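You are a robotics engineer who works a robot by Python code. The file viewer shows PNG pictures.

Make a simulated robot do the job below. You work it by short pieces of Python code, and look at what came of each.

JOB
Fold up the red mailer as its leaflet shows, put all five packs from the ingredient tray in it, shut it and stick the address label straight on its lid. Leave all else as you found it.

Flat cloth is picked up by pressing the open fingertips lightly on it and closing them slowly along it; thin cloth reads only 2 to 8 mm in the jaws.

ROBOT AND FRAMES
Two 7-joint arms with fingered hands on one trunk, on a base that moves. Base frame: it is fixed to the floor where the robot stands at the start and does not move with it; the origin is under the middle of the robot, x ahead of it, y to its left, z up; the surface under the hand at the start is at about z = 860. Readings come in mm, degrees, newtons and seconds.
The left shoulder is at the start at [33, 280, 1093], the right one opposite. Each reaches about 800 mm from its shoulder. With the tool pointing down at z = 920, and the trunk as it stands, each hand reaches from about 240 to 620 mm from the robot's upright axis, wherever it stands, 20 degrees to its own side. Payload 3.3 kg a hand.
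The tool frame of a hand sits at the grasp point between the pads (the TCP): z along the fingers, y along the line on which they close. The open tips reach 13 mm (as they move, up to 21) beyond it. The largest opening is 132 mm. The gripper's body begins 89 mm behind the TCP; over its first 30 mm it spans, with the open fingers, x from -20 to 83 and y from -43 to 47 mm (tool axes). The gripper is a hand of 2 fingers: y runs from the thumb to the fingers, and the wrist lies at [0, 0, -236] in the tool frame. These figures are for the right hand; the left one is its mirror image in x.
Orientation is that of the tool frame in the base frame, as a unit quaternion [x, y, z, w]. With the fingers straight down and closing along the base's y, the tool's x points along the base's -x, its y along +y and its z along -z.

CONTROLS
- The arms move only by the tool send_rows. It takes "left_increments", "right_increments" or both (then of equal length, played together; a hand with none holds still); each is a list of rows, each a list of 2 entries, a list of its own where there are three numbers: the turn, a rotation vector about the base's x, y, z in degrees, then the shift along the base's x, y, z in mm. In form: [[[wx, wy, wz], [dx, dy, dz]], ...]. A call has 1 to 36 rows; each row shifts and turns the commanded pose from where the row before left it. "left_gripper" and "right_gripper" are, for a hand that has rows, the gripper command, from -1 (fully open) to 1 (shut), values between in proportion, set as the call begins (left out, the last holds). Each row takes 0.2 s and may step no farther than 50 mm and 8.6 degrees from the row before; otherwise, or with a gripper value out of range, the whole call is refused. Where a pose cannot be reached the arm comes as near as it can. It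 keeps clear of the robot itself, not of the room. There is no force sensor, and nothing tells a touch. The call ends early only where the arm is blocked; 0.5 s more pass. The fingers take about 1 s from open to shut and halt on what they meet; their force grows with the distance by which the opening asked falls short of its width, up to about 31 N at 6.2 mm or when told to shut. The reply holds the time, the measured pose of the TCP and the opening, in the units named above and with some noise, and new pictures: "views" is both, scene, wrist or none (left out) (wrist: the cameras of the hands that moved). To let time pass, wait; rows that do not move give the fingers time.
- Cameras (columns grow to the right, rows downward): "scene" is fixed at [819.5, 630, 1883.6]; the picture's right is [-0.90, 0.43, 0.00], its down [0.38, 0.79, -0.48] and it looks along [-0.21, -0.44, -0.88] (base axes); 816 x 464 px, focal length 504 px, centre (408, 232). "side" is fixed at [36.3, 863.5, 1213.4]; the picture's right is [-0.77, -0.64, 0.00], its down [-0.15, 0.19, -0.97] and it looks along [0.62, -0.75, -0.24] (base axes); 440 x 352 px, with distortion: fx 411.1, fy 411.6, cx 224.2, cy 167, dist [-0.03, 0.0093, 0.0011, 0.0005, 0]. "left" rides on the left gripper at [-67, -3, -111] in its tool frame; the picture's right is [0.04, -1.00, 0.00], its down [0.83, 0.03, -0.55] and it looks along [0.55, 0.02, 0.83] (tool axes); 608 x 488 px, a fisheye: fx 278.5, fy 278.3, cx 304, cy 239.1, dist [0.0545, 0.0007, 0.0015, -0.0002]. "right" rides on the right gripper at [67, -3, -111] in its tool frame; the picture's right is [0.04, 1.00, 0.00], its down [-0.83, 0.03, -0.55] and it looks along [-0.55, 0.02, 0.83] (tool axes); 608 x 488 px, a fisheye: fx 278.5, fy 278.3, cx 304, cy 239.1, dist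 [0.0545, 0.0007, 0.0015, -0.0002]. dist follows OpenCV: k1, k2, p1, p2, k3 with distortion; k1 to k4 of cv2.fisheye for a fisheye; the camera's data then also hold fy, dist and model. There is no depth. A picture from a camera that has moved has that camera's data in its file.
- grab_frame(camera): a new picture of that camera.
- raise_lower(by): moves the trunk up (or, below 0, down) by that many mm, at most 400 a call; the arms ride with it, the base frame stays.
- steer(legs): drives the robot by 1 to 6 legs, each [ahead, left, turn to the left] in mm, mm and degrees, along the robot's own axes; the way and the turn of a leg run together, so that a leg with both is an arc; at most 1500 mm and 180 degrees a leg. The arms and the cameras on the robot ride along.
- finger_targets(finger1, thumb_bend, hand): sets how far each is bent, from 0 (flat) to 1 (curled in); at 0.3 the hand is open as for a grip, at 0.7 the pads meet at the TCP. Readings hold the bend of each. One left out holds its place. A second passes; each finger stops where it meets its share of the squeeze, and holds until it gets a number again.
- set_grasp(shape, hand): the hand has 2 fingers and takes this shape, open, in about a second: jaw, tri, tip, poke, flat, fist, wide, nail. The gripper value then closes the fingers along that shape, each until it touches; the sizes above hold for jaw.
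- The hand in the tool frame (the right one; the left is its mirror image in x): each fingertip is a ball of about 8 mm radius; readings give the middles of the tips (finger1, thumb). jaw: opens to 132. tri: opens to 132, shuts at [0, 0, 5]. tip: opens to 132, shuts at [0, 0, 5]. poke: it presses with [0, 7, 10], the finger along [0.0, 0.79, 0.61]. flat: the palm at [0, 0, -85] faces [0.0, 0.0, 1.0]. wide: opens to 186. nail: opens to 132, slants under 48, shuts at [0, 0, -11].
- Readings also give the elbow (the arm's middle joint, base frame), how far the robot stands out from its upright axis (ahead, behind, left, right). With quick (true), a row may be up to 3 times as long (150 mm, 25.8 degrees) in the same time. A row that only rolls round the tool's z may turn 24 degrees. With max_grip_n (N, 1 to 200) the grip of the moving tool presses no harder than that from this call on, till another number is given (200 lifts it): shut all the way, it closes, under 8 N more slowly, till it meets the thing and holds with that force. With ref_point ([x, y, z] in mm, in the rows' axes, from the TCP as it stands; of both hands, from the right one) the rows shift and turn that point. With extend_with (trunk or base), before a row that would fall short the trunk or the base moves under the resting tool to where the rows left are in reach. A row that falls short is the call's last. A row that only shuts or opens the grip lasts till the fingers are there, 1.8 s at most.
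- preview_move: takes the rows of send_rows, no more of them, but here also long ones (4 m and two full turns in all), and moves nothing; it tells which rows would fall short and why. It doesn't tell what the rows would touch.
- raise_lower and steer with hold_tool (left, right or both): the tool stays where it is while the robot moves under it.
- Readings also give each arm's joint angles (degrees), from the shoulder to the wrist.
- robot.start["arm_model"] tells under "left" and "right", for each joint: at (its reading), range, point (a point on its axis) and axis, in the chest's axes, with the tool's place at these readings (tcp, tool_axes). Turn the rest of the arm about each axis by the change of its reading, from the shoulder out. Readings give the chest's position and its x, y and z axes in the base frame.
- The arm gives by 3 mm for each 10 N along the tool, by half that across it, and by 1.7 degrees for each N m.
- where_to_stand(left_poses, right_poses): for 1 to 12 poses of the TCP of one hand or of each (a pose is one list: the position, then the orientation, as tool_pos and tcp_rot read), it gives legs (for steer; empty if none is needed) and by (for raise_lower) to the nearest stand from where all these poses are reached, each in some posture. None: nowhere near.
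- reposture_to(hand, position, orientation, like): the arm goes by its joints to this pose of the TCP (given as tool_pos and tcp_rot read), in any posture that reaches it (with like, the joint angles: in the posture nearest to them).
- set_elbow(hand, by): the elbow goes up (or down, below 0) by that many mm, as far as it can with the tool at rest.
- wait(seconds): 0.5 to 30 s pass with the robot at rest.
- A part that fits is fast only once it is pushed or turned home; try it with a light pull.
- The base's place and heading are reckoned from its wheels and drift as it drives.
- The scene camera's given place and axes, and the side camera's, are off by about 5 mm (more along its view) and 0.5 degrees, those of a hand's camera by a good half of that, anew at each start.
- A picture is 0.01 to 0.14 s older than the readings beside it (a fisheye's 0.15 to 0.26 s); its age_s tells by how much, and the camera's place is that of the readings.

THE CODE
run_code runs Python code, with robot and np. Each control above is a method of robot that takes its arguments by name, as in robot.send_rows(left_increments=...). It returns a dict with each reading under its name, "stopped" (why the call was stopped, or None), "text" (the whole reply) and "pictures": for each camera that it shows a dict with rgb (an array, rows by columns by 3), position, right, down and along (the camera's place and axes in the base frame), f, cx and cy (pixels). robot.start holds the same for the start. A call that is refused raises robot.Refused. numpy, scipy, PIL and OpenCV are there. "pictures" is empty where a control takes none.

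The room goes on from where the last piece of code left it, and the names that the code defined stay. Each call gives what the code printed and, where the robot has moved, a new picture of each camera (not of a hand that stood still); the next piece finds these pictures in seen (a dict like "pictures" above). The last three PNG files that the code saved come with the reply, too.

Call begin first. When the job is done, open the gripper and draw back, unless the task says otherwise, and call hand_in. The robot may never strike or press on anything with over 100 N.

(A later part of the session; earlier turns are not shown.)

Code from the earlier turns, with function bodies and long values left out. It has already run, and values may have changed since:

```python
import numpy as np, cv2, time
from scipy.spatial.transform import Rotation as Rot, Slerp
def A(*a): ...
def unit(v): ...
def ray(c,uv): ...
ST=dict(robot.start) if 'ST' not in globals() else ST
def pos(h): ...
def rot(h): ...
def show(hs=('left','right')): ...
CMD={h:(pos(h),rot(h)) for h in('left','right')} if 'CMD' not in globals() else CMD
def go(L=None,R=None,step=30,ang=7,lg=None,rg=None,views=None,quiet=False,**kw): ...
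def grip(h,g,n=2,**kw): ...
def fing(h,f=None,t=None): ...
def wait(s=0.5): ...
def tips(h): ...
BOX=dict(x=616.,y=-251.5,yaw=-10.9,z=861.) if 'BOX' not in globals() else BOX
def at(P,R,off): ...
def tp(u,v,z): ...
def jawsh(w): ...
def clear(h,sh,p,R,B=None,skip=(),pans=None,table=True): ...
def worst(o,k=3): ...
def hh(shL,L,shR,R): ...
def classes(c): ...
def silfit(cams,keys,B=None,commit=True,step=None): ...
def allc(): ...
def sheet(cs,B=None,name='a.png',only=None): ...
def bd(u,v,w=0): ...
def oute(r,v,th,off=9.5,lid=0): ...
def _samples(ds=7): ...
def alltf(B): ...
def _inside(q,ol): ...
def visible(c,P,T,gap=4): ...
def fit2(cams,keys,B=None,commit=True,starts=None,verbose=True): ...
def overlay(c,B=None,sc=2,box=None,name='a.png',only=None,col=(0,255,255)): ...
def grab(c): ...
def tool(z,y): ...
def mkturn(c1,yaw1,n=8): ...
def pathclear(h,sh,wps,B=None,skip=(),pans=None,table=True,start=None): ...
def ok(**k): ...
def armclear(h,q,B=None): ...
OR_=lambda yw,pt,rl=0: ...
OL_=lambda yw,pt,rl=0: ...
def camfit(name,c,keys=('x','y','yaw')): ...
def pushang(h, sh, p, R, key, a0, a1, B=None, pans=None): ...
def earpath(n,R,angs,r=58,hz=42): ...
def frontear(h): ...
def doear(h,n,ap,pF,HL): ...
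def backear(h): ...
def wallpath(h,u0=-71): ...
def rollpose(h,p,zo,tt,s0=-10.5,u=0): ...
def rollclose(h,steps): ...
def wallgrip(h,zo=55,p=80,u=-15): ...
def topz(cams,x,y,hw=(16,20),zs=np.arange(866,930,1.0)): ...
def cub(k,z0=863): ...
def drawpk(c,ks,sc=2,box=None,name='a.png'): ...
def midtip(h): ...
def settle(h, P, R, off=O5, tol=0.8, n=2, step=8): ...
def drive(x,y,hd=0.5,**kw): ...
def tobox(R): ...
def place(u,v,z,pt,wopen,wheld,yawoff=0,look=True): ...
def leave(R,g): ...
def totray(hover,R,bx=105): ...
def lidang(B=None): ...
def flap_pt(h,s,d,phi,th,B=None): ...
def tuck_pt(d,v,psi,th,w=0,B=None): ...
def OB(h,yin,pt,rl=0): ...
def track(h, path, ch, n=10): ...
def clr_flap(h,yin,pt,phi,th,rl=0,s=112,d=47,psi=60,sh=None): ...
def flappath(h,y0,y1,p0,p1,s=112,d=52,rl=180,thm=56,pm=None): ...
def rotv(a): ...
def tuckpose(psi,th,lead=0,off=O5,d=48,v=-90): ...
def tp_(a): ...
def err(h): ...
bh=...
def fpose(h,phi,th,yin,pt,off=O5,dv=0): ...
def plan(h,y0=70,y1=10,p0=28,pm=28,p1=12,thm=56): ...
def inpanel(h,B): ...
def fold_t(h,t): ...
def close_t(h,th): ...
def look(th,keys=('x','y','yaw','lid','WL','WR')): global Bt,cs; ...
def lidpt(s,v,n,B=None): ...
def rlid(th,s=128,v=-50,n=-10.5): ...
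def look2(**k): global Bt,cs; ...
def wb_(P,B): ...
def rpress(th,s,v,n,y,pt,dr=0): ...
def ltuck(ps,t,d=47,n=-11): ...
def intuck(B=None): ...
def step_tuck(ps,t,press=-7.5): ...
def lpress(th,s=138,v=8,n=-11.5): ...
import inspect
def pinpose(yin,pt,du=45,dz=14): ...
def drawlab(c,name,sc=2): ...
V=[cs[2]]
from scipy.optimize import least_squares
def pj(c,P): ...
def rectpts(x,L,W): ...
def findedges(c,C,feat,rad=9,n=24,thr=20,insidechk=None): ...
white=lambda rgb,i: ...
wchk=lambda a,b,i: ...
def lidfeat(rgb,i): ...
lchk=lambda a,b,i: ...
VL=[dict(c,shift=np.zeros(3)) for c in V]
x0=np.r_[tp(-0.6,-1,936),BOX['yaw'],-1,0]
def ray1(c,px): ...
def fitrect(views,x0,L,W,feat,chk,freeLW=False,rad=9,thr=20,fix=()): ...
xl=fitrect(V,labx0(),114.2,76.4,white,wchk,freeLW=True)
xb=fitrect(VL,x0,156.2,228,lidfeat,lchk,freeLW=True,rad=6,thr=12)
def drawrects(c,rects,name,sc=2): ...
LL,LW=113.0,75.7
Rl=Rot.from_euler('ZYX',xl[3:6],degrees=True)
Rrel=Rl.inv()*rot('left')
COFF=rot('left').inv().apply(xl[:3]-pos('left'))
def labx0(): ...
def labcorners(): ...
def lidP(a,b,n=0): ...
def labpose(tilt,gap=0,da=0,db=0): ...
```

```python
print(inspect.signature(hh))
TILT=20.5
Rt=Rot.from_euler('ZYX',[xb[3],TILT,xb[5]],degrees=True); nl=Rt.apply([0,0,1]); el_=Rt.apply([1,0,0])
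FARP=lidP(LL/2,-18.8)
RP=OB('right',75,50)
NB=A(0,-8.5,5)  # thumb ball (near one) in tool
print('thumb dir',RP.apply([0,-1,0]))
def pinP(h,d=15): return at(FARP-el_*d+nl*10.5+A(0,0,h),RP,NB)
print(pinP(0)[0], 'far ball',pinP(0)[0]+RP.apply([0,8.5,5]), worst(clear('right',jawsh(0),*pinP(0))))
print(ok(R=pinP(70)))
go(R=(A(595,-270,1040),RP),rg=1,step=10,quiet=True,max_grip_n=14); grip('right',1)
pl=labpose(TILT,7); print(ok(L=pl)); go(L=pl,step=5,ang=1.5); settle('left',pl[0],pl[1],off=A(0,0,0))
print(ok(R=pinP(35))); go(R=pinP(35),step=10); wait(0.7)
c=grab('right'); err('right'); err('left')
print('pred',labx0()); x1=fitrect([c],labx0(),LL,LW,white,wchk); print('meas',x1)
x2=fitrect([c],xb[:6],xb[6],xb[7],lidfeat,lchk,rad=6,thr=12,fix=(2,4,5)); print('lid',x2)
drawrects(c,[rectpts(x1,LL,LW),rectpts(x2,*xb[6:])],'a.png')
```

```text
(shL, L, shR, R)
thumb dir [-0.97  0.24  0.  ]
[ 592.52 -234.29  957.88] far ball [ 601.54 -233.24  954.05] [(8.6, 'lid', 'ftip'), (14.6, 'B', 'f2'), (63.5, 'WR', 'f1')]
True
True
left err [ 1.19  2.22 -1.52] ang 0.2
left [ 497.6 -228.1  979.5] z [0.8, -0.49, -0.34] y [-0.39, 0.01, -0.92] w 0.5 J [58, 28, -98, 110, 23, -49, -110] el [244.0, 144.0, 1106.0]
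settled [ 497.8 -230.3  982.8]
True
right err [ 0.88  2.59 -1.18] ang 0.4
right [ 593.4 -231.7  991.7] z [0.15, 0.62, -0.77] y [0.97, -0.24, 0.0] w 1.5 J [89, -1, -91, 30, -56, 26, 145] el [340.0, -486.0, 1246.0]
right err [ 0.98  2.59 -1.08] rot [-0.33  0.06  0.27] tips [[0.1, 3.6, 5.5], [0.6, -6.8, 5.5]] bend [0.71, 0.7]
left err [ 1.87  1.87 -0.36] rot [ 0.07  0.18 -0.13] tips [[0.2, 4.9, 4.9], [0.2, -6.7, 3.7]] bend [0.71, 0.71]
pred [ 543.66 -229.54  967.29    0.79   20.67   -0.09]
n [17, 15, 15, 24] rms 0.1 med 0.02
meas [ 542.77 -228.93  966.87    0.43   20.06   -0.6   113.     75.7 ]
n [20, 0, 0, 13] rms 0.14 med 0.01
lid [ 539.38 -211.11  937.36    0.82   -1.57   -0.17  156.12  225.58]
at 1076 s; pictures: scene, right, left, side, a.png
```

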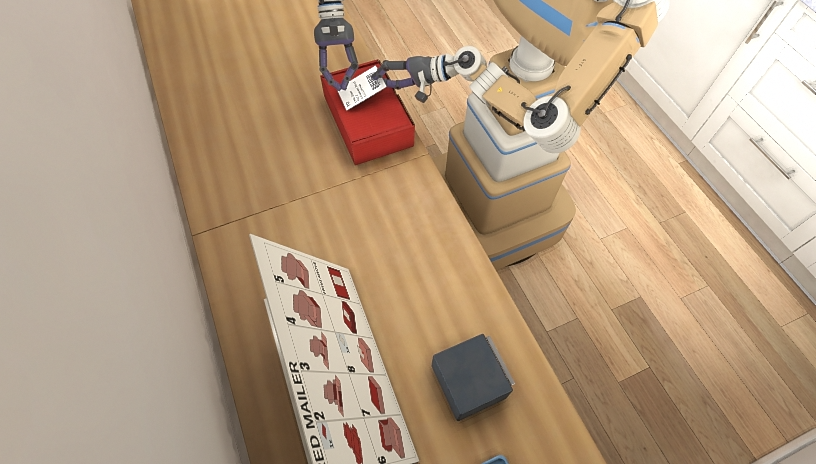

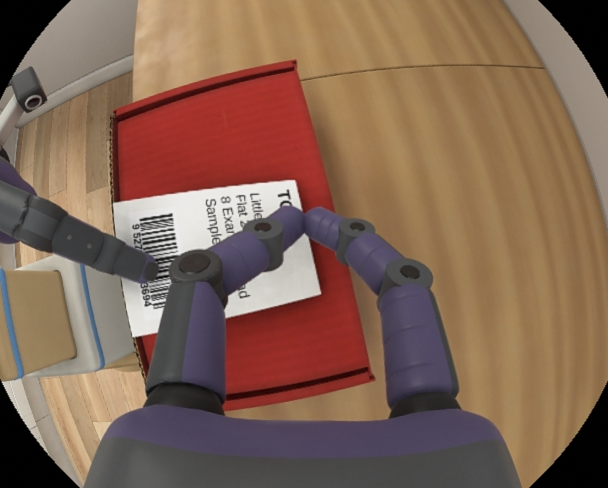

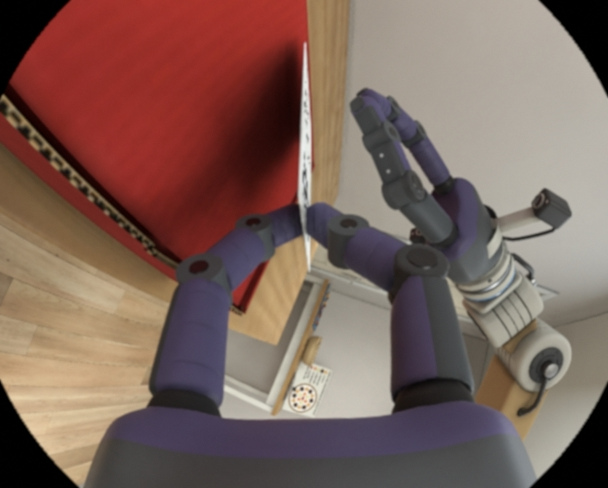

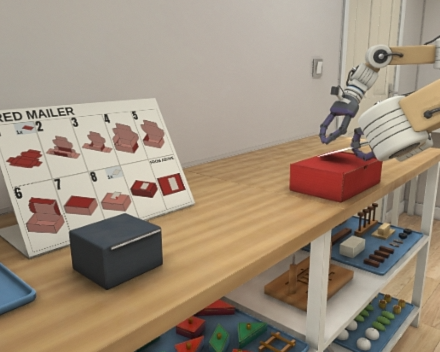

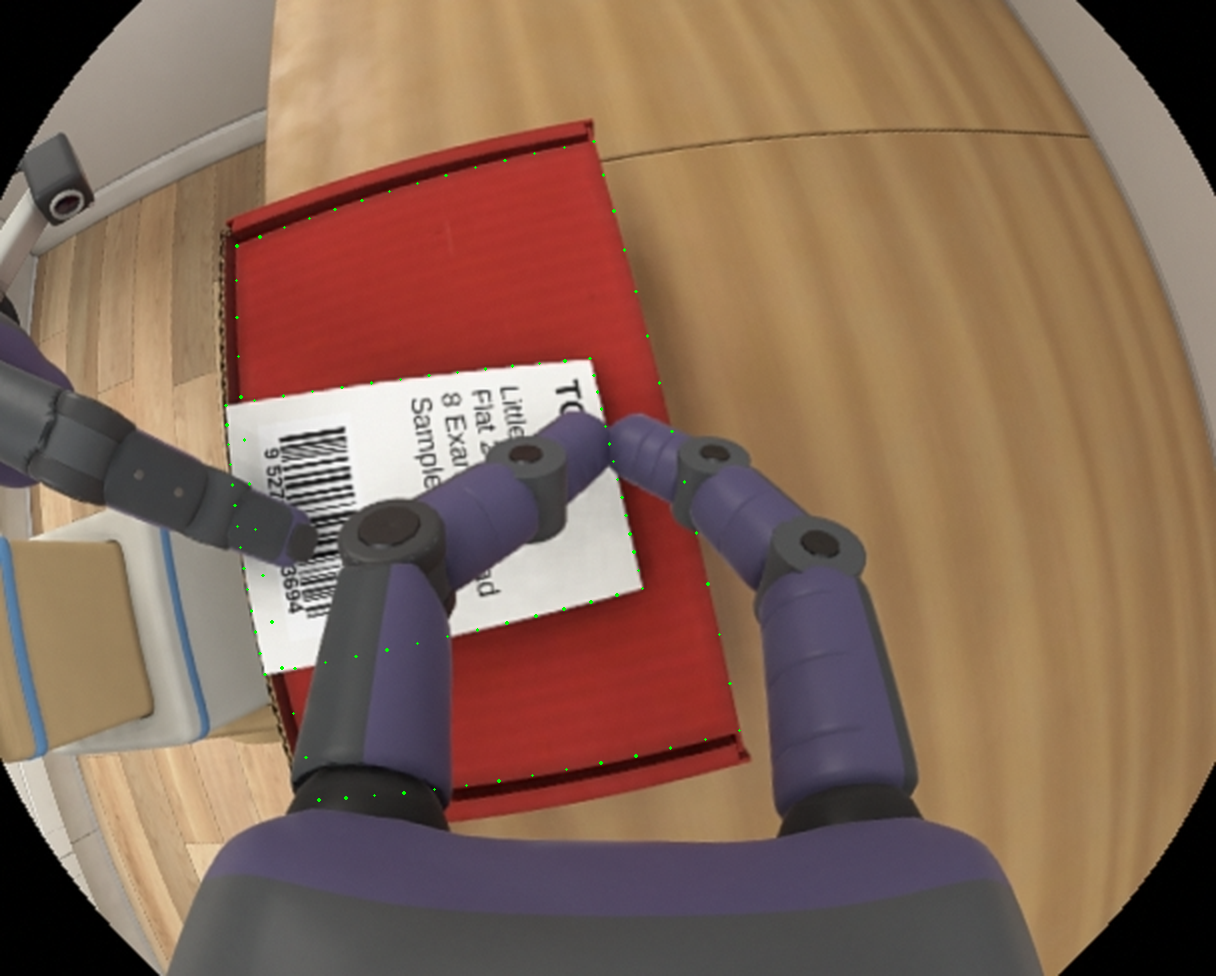

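```python
def meas(name=None):
    c=grab('right'); x1=fitrect([c],labx0(),LL,LW,white,wchk)
    x2=fitrect([c],xb[:6],xb[6],xb[7],lidfeat,lchk,rad=6,thr=12,fix=(2,4,5))
    R2=Rot.from_euler('ZYX',x2[3:6],degrees=True); C=R2.inv().apply(rectpts(x1,LL,LW)-x2[:3])
    print('label',x1[:6],'pred',labx0(),'lid',x2[[0,1,3]]); print(' corners on lid',np.round(C,1).tolist())
    if name: drawrects(c,[rectpts(x1,LL,LW),rectpts(x2,*xb[6:])],name)
    return x1,x2
Fm=rectpts(x1,LL,LW)[:2].mean(0)
dR=Rot.from_rotvec(np.radians(A(0.35,0,0.4)))
p,R=CMD['left']; p2=Fm+dR.apply(p-Fm)+A(0.3,-0.3,-4); R2=dR*R
go(L=(p2,R2),step=2,quiet=True); wait(0.6); err('left'); meas()
go(L=(CMD['left'][0]+A(0,0,-3),R2),step=1.5,quiet=True); wait(0.6); err('left'); x1,x2=meas()
```

```text
left err [ 0.84  2.18 -1.64] rot [ 0.14  0.09 -0.13] tips [[0.2, 4.9, 4.9], [0.2, -6.7, 3.7]] bend [0.71, 0.71]
n [16, 14, 16, 24] rms 0.1 med 0.02
n [20, 1, 2, 19] rms 0.21 med 0.02
label [ 542.86 -229.6   963.3     1.15   20.28   -0.16] pred [ 542.98 -230.01  962.06    1.34   20.58    0.36] lid [ 539.35 -211.2     0.84]
 corners on lid [[56.1, 19.7, 4.8], [56.6, -56.0, 4.7], [-48.3, -56.7, 46.8], [-48.7, 19.0, 46.8]]
left err [ 0.64  1.48 -1.34] rot [ 0.14  0.09 -0.13] tips [[0.2, 4.9, 4.9], [0.2, -6.7, 3.7]] bend [0.71, 0.71]
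n [17, 14, 12, 24] rms 0.17 med 0.02
n [20, 0, 0, 11] rms 0.14 med 0.03
label [ 542.55 -229.73  960.6     1.12   19.86   -0.22] pred [ 542.78 -230.71  959.36    1.34   20.58    0.36] lid [ 539.32 -211.31    0.8 ]
 corners on lid [[55.9, 19.7, 2.4], [56.5, -56.0, 2.5], [-48.7, -56.7, 43.8], [-49.2, 19.0, 43.7]]
at 1079 s; pictures: scene, left, side
```

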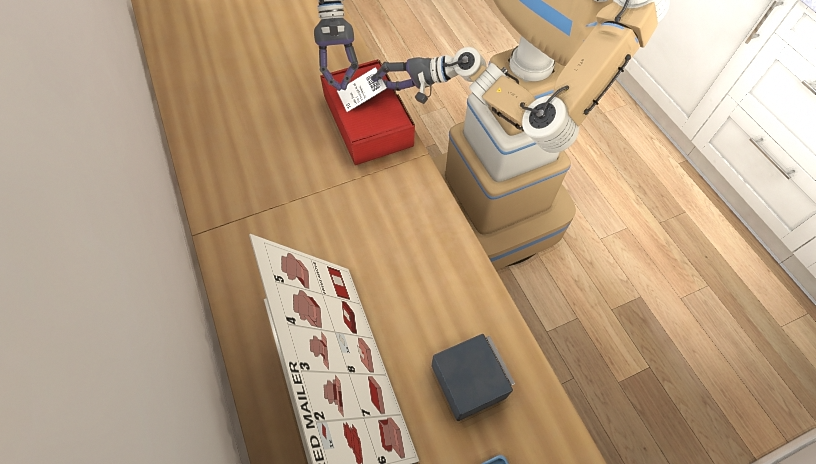

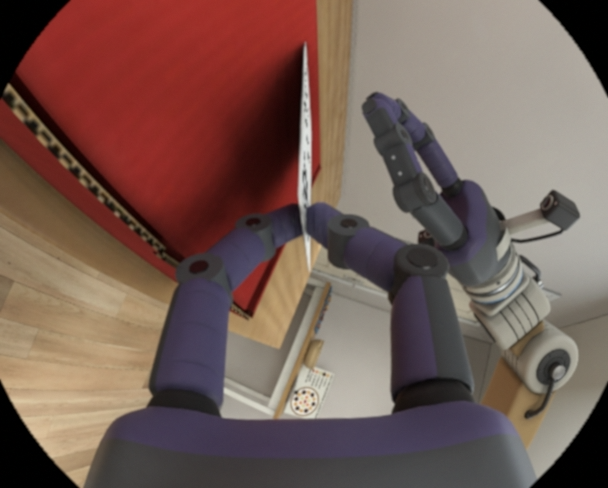

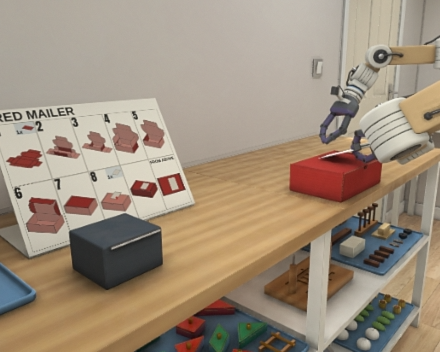

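```python
Fm=rectpts(x1,LL,LW)[:2].mean(0); dR=Rot.from_rotvec(np.radians(A(0,0,-0.2)))
p,R=CMD['left']; go(L=(Fm+dR.apply(p-Fm)+A(0.3,-0.3,-2.6),dR*R),step=1.5,quiet=True); wait(0.6); err('left'); x1,x2=meas()
NB=A(0.6,-6.8,5.5)
print(ok(R=pinP(0)))
go(R=pinP(8),step=6,quiet=True); wait(0.5)
settle('right',pinP(8)[0],RP,off=A(0,0,0)); err('right'); err('left'); x1,x2=meas('a.png'); show()
```

```text
left err [ 1.15  2.73 -0.14] rot [ 0.06 -0.07  0.16] tips [[0.2, 4.9, 4.9], [0.2, -6.7, 3.7]] bend [0.71, 0.71]
n [16, 15, 15, 24] rms 0.12 med 0.04
n [20, 2, 1, 18] rms 0.12 med 0.01
label [ 543.18 -229.68  959.31    1.15   18.49   -0.31] pred [ 543.62 -229.36  958.09    1.4    20.42    0.26] lid [ 539.33 -211.26    0.84]
 corners on lid [[57.0, 19.7, 2.3], [57.5, -56.0, 2.5], [-48.6, -56.7, 41.2], [-49.2, 19.0, 41.1]]
True
settled [ 589.6 -232.9  967.6]
right err [-0.23  3.    1.16] rot [-0.29  0.01  0.18] tips [[0.1, 3.6, 5.5], [0.4, -7.6, 4.5]] bend [0.72, 0.7]
left err [ 1.15  2.73 -0.04] rot [ 0.06 -0.07  0.16] tips [[0.2, 4.9, 4.9], [0.2, -6.7, 3.7]] bend [0.71, 0.71]
n [11, 16, 15, 24] rms 0.09 med 0.03
n [19, 3, 5, 23] rms 0.2 med 0.13
label [ 542.36 -228.67  959.04    1.23   18.84    0.05] pred [ 543.62 -229.36  958.19    1.4    20.42    0.26] lid [ 538.48 -210.19    0.83]
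 corners on lid [[56.9, 19.7, 2.0], [57.4, -56.0, 1.7], [-48.5, -56.9, 41.1], [-49.0, 18.8, 41.4]]
left [ 497.7 -230.3  973.4] z [0.8, -0.49, -0.34] y [-0.39, 0.01, -0.92] w 0.5 J [57, 26, -99, 109, 25, -49, -112] el [243.0, 139.0, 1100.0]
right [ 589.6 -232.9  967.6] z [0.15, 0.62, -0.77] y [0.97, -0.24, 0.0] w 0.0 J [86, 0, -90, 31, -54, 23, 144] el [337.0, -490.0, 1228.0]
at 1084 s; pictures: scene, right, side, a.png
```

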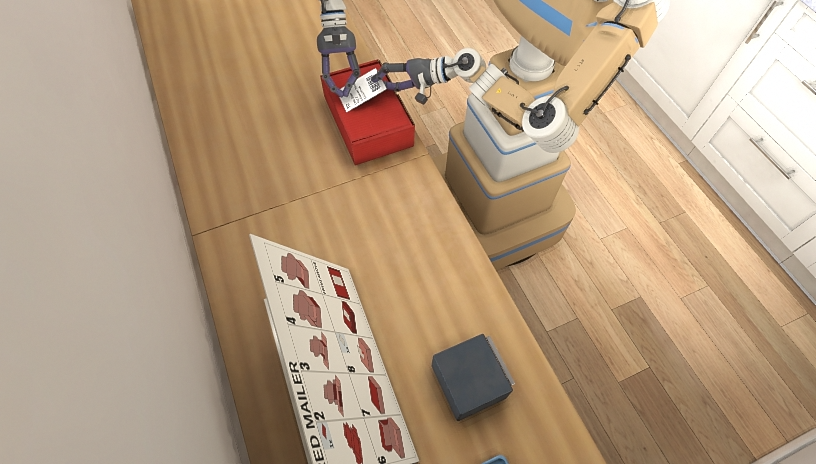

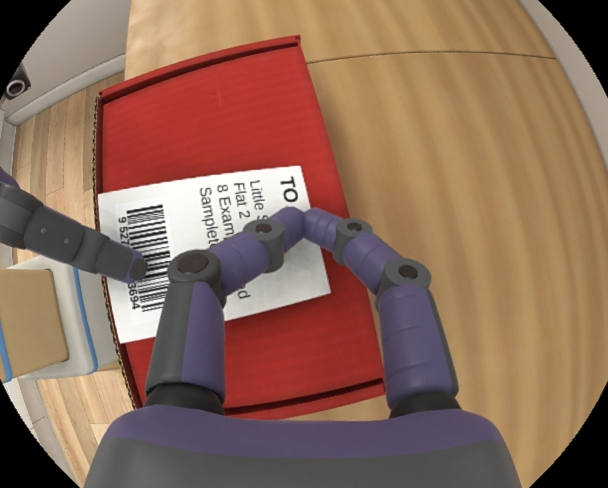

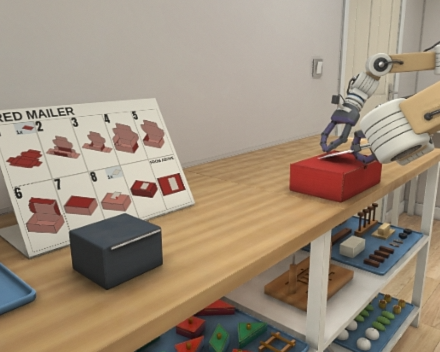

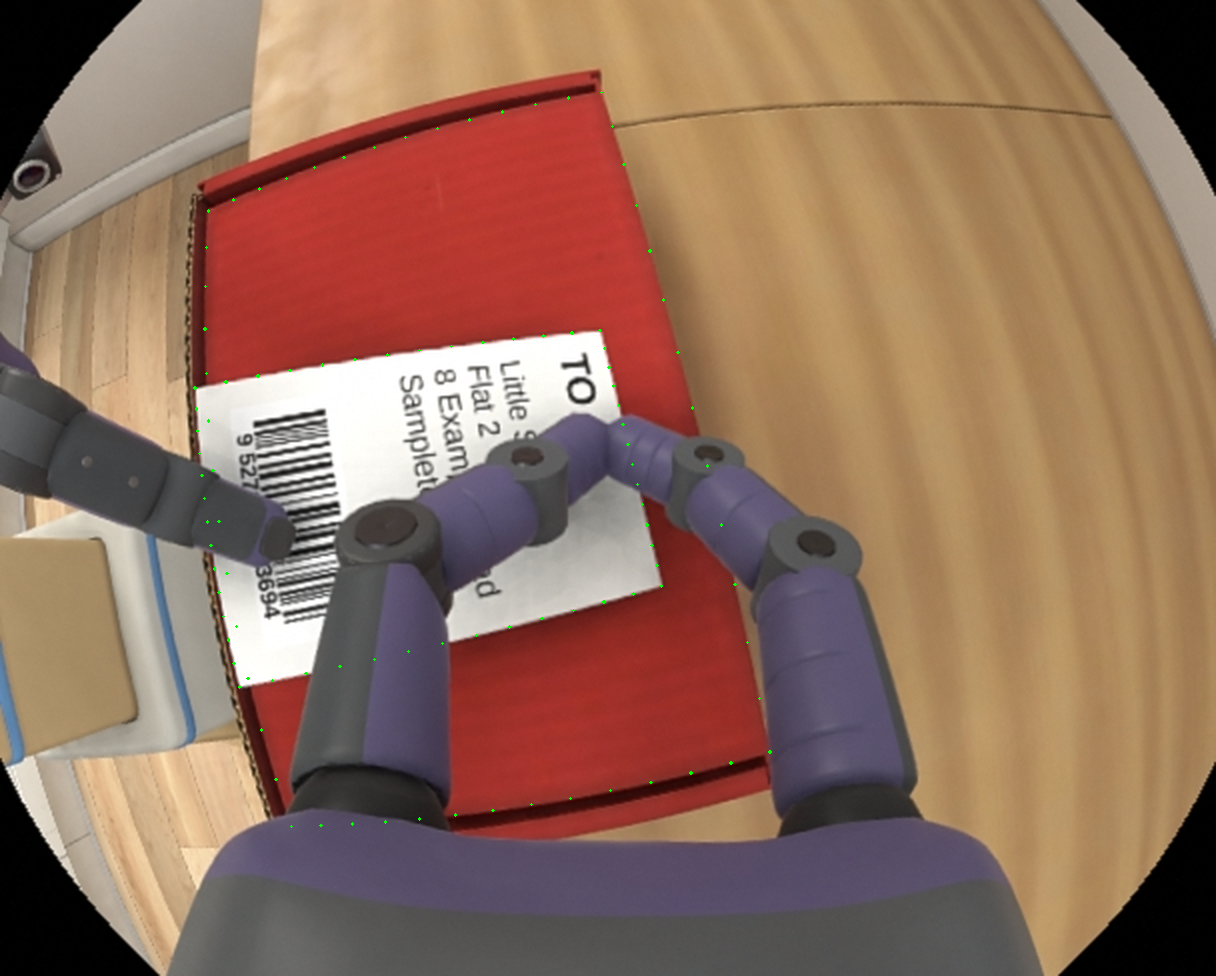

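```python
def balld(x):
    R_=Rot.from_euler('ZYX',x[3:6],degrees=True); return np.round(R_.inv().apply(tips('right')-x[:3]),1).tolist()
print(balld(x1))
for dz in (-3,-2,-1.5,-1.2,-1.2,-1.2,-1.0):
    z0=pos('right')[2]
    go(R=(CMD['right'][0]+A(0,0,dz),CMD['right'][1]),step=3,quiet=True); wait(0.5)
    e=pos('right')-CMD['right'][0]
    print('moved',round(pos('right')[2]-z0,2),'of',dz,'err',e,'balls',balld(x1),ST['right_fingertips'])
    if e[2]>2.2: break
x1,x2=meas()
```

```text
[[47.4, -2.7, 20.8], [36.7, -0.2, 18.2]]
moved -3.5 of -3 err [-0.13  2.2   0.66] balls [[48.6, -3.5, 17.5], [37.9, -1.0, 14.9]] [[0.1, 3.6, 5.5], [0.4, -7.6, 4.5]]
moved -2.7 of -2 err [-1.33  2.   -0.04] balls [[48.3, -3.7, 14.6], [37.7, -1.2, 11.9]] [[0.1, 3.6, 5.5], [0.4, -7.6, 4.5]]
moved -0.8 of -1.5 err [-0.13  3.3   0.66] balls [[49.7, -2.4, 14.2], [39.1, 0.1, 11.6]] [[0.1, 3.6, 5.5], [0.4, -7.6, 4.5]]
moved -0.8 of -1.2 err [-0.73  2.2   1.06] balls [[49.4, -3.5, 13.3], [38.8, -1.0, 10.6]] [[0.1, 3.6, 5.5], [0.4, -7.6, 4.5]]
moved -0.2 of -1.2 err [-0.63  2.3   2.06] balls [[49.6, -3.4, 13.1], [38.9, -0.9, 10.5]] [[0.1, 3.6, 5.5], [0.4, -7.6, 4.5]]
moved -0.2 of -1.2 err [-0.33  2.4   3.06] balls [[49.9, -3.3, 13.0], [39.3, -0.8, 10.4]] [[0.1, 3.6, 5.5], [0.4, -7.6, 4.5]]
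n [9, 16, 15, 24] rms 0.11 med 0.1
n [19, 1, 5, 23] rms 0.27 med 0.14
label [ 542.06 -229.38  958.6     1.38   18.61   -0.42] pred [ 543.42 -229.46  957.69    1.4    20.42    0.26] lid [ 538.19 -211.32    0.97]
 corners on lid [[56.8, 20.1, 1.5], [57.5, -55.6, 1.7], [-48.5, -56.5, 40.7], [-49.3, 19.2, 40.4]]
at 1090 s; pictures: scene, right, side
```

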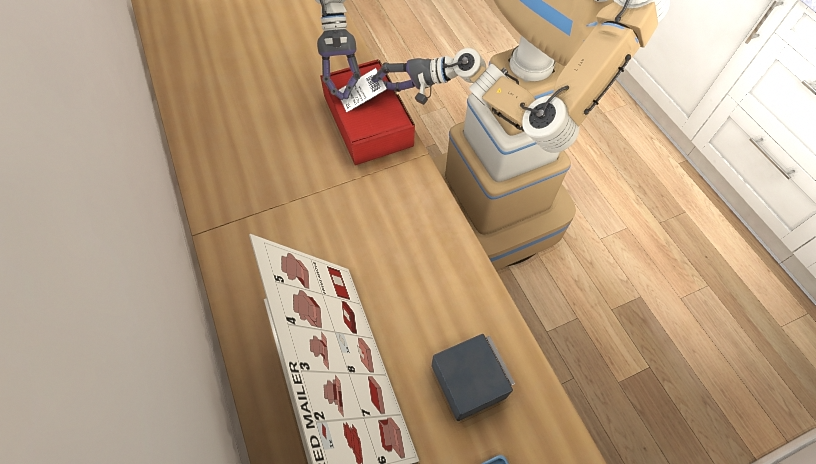

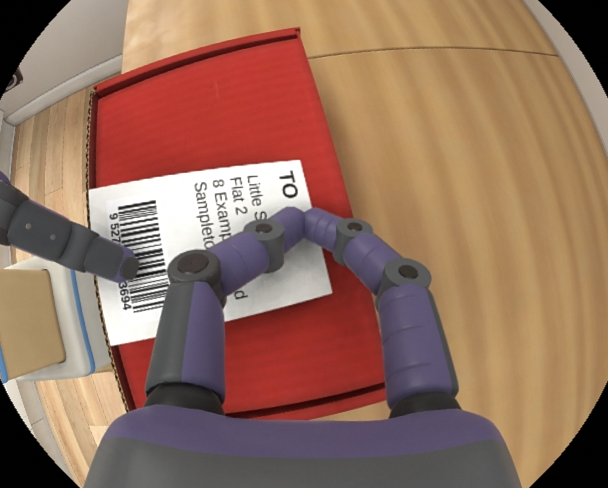

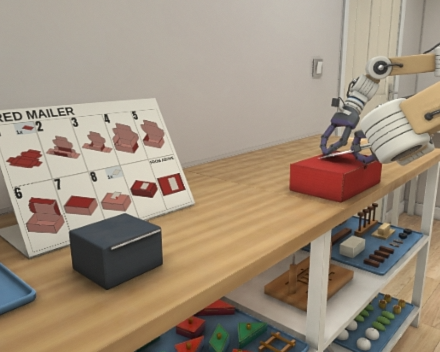

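```python
go(R=(CMD['right'][0]+A(0,0,0.6),CMD['right'][1]),step=3,quiet=True)
fing('left',t=0.58); wait(0.5); err('left'); err('right')
x1,x2=meas(); c=grab('left')
```

```text
left err [ 0.85  2.63 -0.44] rot [0.14 0.09 0.07] tips [[0.1, 6.3, 5.1], [0.4, -30.2, 5.1]] bend [0.71, 0.57]
right err [-0.13  2.4   2.56] rot [-0.01 -0.01  0.35] tips [[0.1, 3.6, 5.5], [0.4, -7.6, 4.5]] bend [0.72, 0.7]
n [9, 11, 15, 24] rms 0.1 med 0.04
n [18, 0, 2, 18] rms 0.21 med 0.01
label [ 542.28 -229.36  959.05    1.4    19.06   -0.23] pred [ 543.28 -229.51  957.66    1.34   20.58    0.36] lid [ 538.3  -211.28    0.96]
 corners on lid [[56.8, 20.1, 1.6], [57.5, -55.6, 1.6], [-48.3, -56.5, 41.4], [-49.0, 19.2, 41.4]]
at 1092 s; pictures: scene, left, side
```

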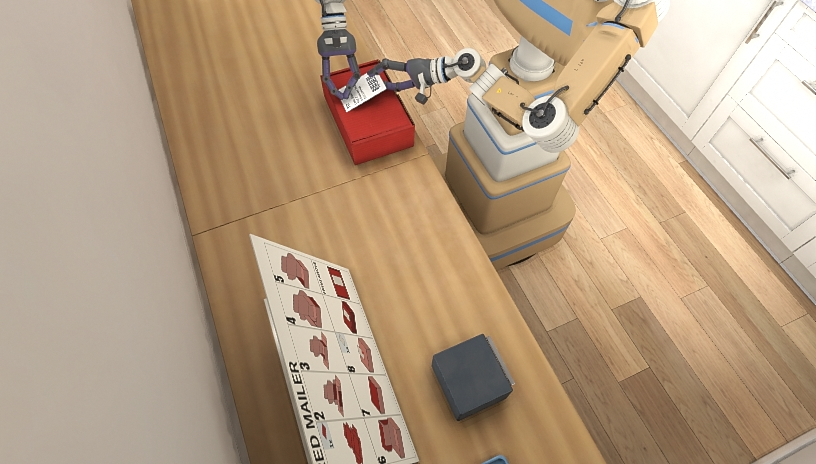

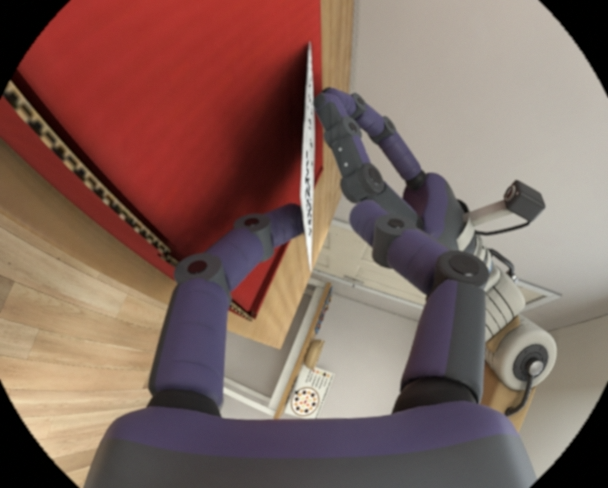

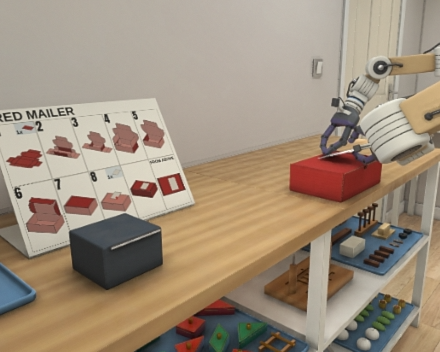

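```python
dback=unit(bd(-1,0,0.15))
p,R=CMD['left']; print(ok(L=(p+dback*60,R)))
go(L=(p+dback*9,R),step=1.5,quiet=True); wait(0.5); err('left'); err('right')
def meas(name=None,x0=None,rad=9):
    c=grab('right'); xa=fitrect([c],(x1[:6] if x0 is None else x0),LL,LW,white,wchk,rad=rad)
    x2=fitrect([c],xb[:6],xb[6],xb[7],lidfeat,lchk,rad=6,thr=12,fix=(2,4,5))
    R2=Rot.from_euler('ZYX',x2[3:6],degrees=True); C=R2.inv().apply(rectpts(xa,LL,LW)-x2[:3])
    print('label',xa[:6],'lid',x2[[0,1,3]]); print(' corners on lid',np.round(C,1).tolist())
    if name: drawrects(c,[rectpts(xa,LL,LW),rectpts(x2,*xb[6:])],name)
    return xa,x2
x1,x2=meas('a.png')
```

```text
True
left err [ 0.15  3.27 -1.47] rot [0.14 0.09 0.07] tips [[0.0, 4.5, 5.0], [0.4, -30.2, 5.1]] bend [0.71, 0.57]
right err [-0.13  3.3  -0.04] rot [-0.25  0.13  0.3 ] tips [[0.1, 3.6, 5.5], [0.4, -7.6, 4.5]] bend [0.72, 0.7]
n [9, 11, 15, 24] rms 0.1 med 0.11
n [18, 0, 2, 21] rms 0.21 med 0.16
label [ 542.43 -228.04  958.79    0.95   17.86   -0.43] lid [ 539.39 -209.54    0.86]
 corners on lid [[56.5, 19.4, 2.3], [56.8, -56.3, 2.6], [-49.8, -56.6, 40.2], [-50.1, 19.1, 39.9]]
at 1094 s; pictures: scene, left, side, a.png
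```

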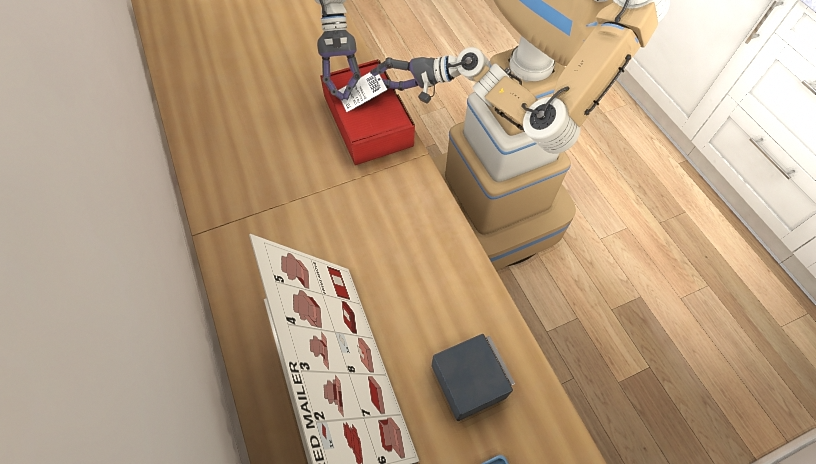

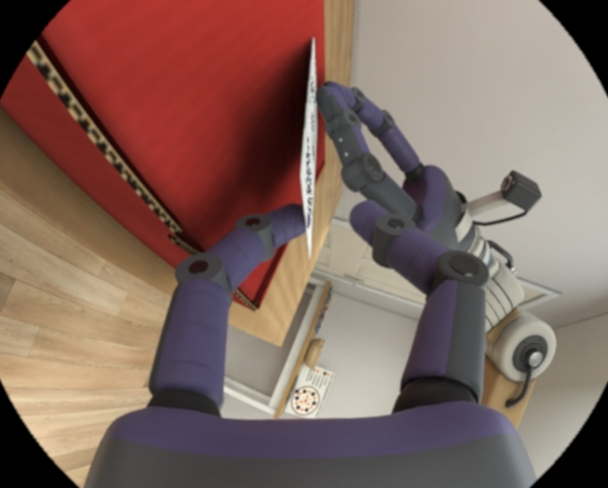

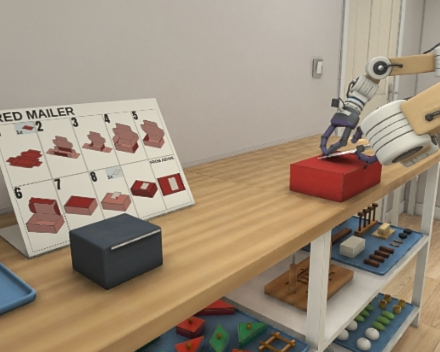

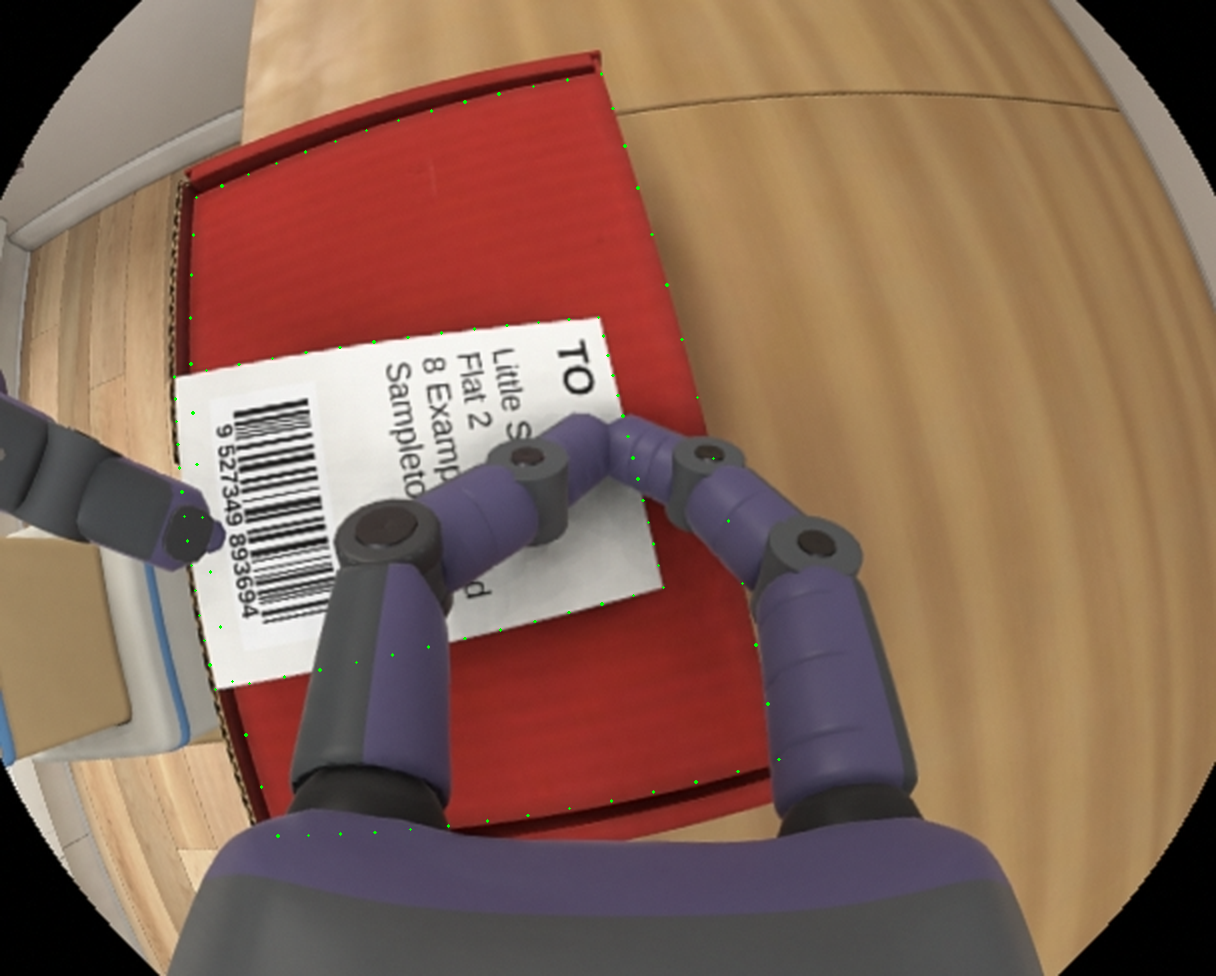

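```python
print(balld(x1)); R_=Rot.from_euler('ZYX',x1[3:6],degrees=True); print('left balls',np.round(R_.inv().apply(tips('left')-x1[:3]),1))
from PIL import Image
c=grab('left'); Image.fromarray(c['rgb'][20:280,200:440]).resize((960,1040),Image.LANCZOS).save('b.png')
c=grab('side'); Image.fromarray(c['rgb'][110:210,280:400]).resize((960,800),Image.LANCZOS).save('c.png')
```

```text
[[50.9, -2.9, 10.0], [40.2, -0.4, 7.6]]
left balls [[-52.6  -3.3  -7.9]
 [-49.6  -4.7  26.7]]
at 1094 s; pictures: b.png, c.png
```

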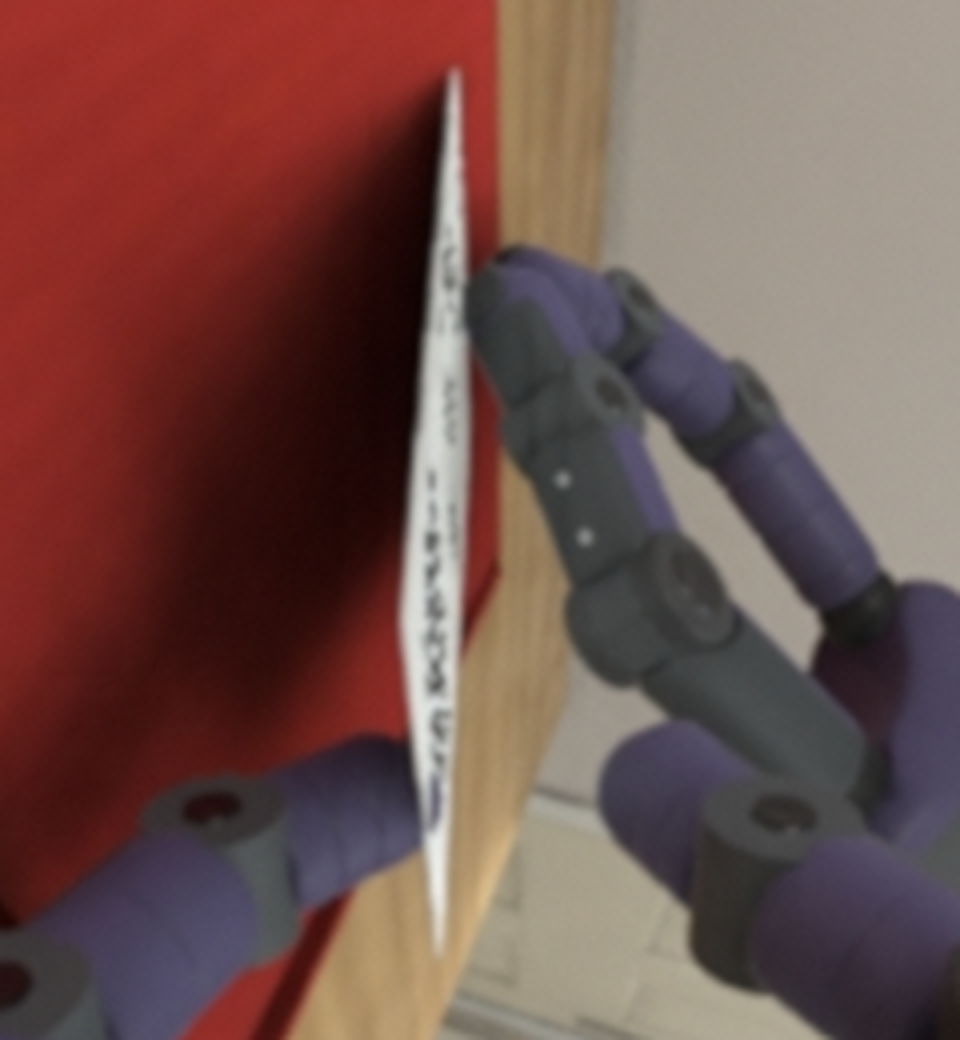

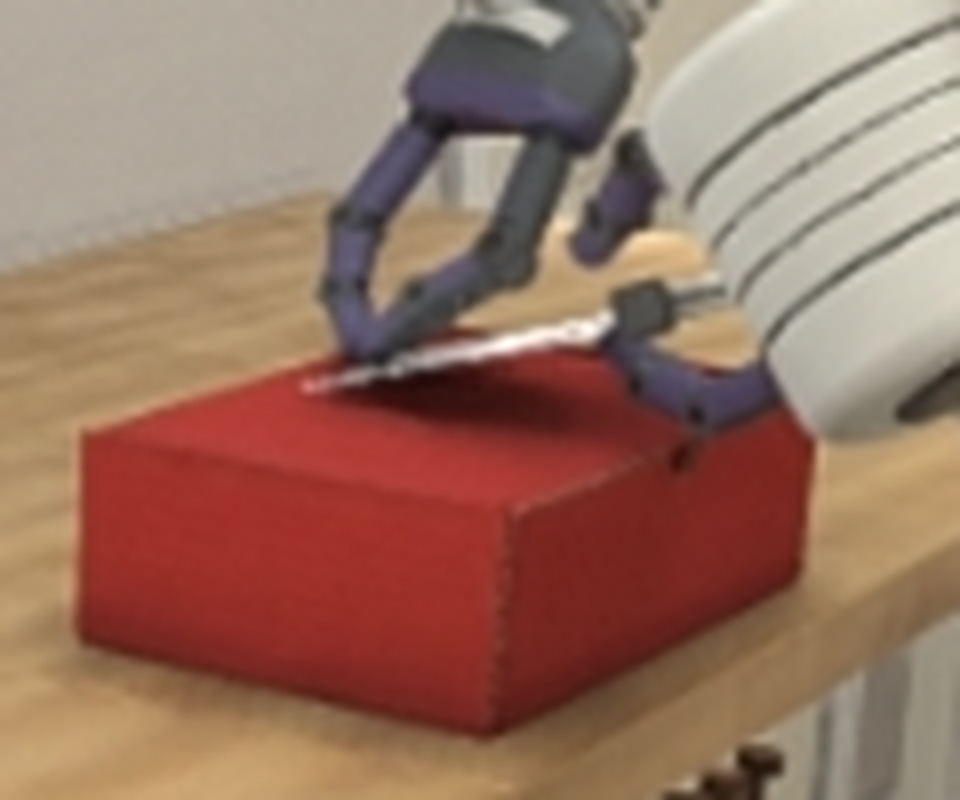

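```python
go(R=(CMD['right'][0]+A(0,0,-1.0),CMD['right'][1]),step=3,quiet=True); wait(0.5); err('right')
p,R=CMD['left']
go(L=(p+unit(bd(-1,0,0))*20,R),step=1.5,quiet=True); wait(0.6); err('left'); err('right')
xflat=np.r_[lidP(0,-18.5,1.8),xb[3:6]]
x1,x2=meas('a.png',x0=xflat,rad=14); print(balld(x1))
```

```text
right err [-0.13  4.1   0.96] rot [-0.25  0.13  0.3 ] tips [[0.1, 3.6, 5.5], [0.4, -7.6, 4.5]] bend [0.72, 0.7]
left err [2.45 2.09 0.03] rot [0.14 0.09 0.07] tips [[0.0, 4.5, 5.0], [0.4, -30.2, 5.1]] bend [0.71, 0.57]
right err [-0.53  3.3   1.06] rot [-0.28  0.1   0.38] tips [[0.1, 3.6, 5.5], [0.4, -7.6, 4.5]] bend [0.72, 0.7]
n [9, 13, 24, 24] rms 0.08 med 0.02
n [17, 0, 7, 18] rms 0.4 med 0.13
label [ 539.87 -228.64  938.51    2.04   -1.28   -0.25] lid [ 538.98 -210.49    0.94]
 corners on lid [[56.4, 20.8, 0.8], [57.8, -54.9, 0.8], [-55.1, -57.1, 1.4], [-56.6, 18.6, 1.3]]
[[54.0, -3.3, 13.1], [43.1, -0.6, 14.3]]
at 1098 s; pictures: scene, left, side, a.png
```

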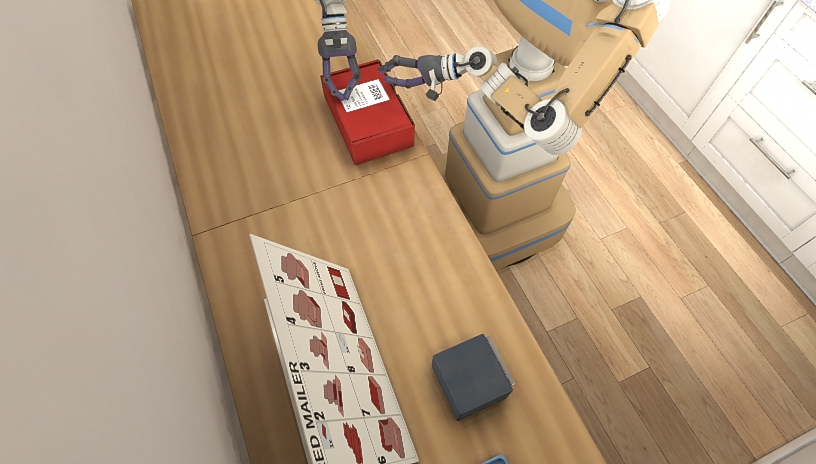

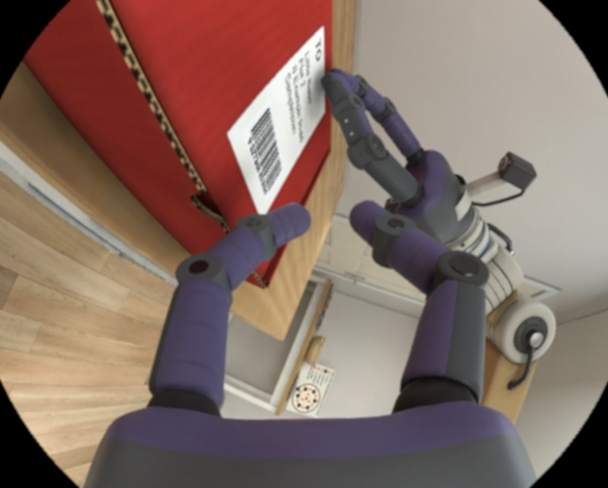

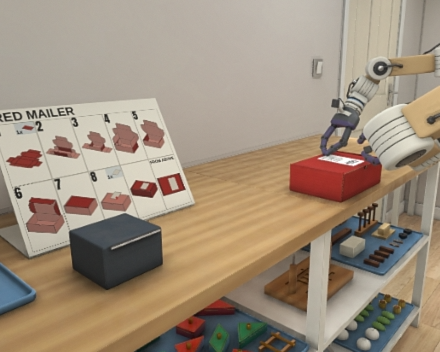

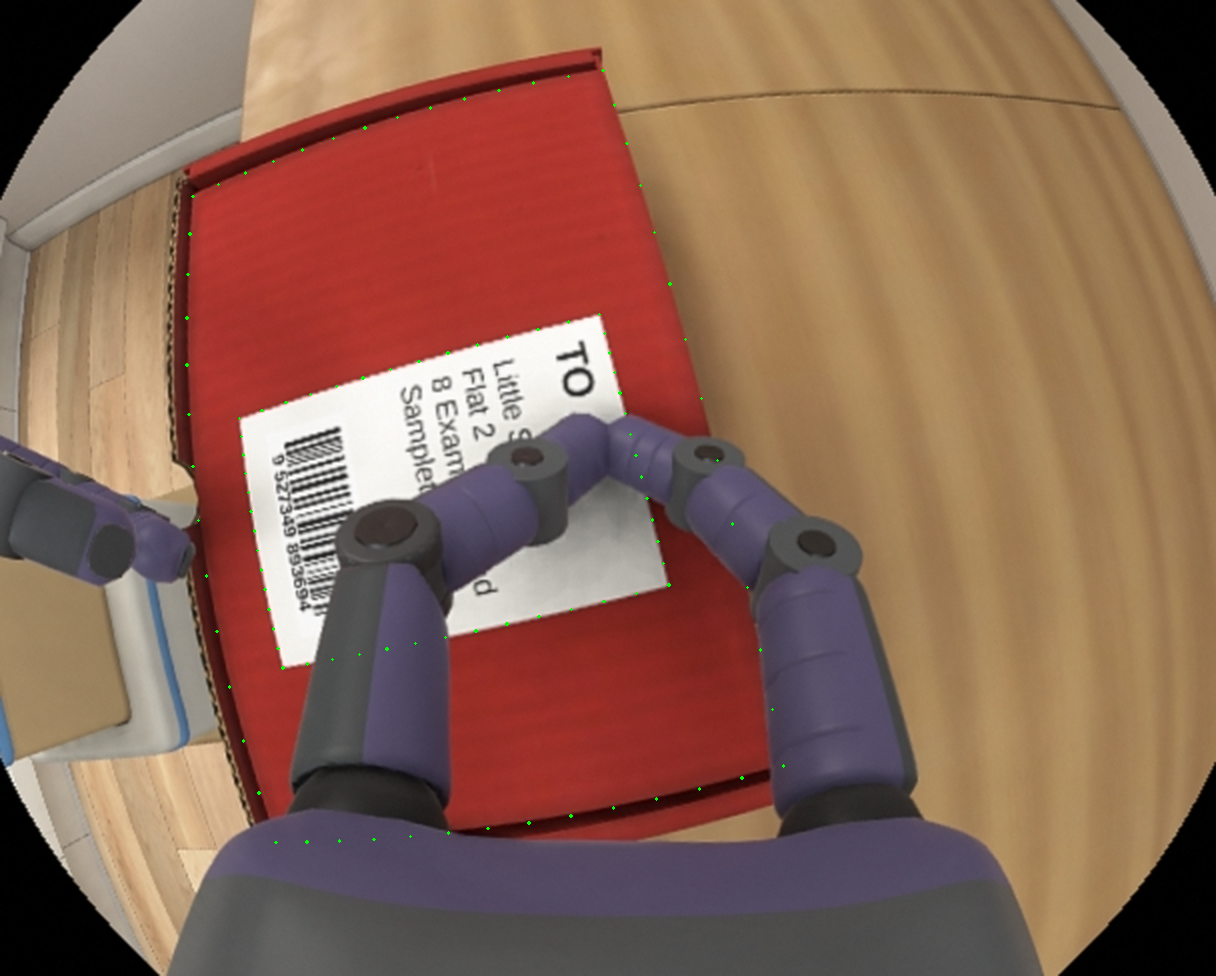

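```python
p,R=CMD['left']; PL=(p+bd(-25,95,25),R); print(ok(L=PL))
go(L=(p+bd(-12,10,15),R),step=8,quiet=True); go(L=PL,step=15,quiet=True)
def labP(a,b,n=0): return lidP(0.6+a,-18.2+b,1.0+n)
MB=A(0.25,-2,5)
RP2=OB('right',70,55)
def prs(a,b,n,R=RP2): return at(labP(a,b,n),R,MB)
for a,b in ((0,0),(42,25),(42,-25),(-42,25),(-42,-25)): print(a,b,ok(R=prs(a,b,8)))
go(R=(CMD['right'][0]+A(0,0,15),CMD['right'][1]),step=8,quiet=True)
go(R=prs(0,0,22),step=10,ang=3); wait(0.4)
def bh():
    R2=Rot.from_euler('ZYX',xb[3:6],degrees=True); return np.round(R2.inv().apply(tips('right')-labP(0,0)),1).tolist()
for n in (13,10,8.5,7,5.5,4):
    go(R=prs(0,0,n),step=3,quiet=True); wait(0.5)
    e=pos('right')-CMD['right'][0]; print(n,'err',e,'balls',bh())
    if e[2]>4.5: break
c=grab('left')
```

```text
True
left err [ 1.81  3.78 -1.57] ang 0.2
0 0 True
42 25 True
42 -25 True
-42 25 True
-42 -25 True
right err [-0.63  3.8  -1.14] ang 0.5
right err [-1.1   3.64 -0.28] ang 0.5
right [ 538.7 -229.1  964.1] z [0.18, 0.54, -0.82] y [0.95, -0.33, -0.0] w 0.0 J [80, 9, -78, 62, -61, -2, 159] el [341.0, -539.0, 1210.0]
Traceback (most recent call last):
  File "code217", line 9, in <module>
    go(R=prs(0,0,22),step=10,ang=3); wait(0.4)
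                                     ~~~~^^^^^
Refused: 0.4 is not a number from 0.5 to 30
at 1105 s; pictures: scene, right, left, side
```

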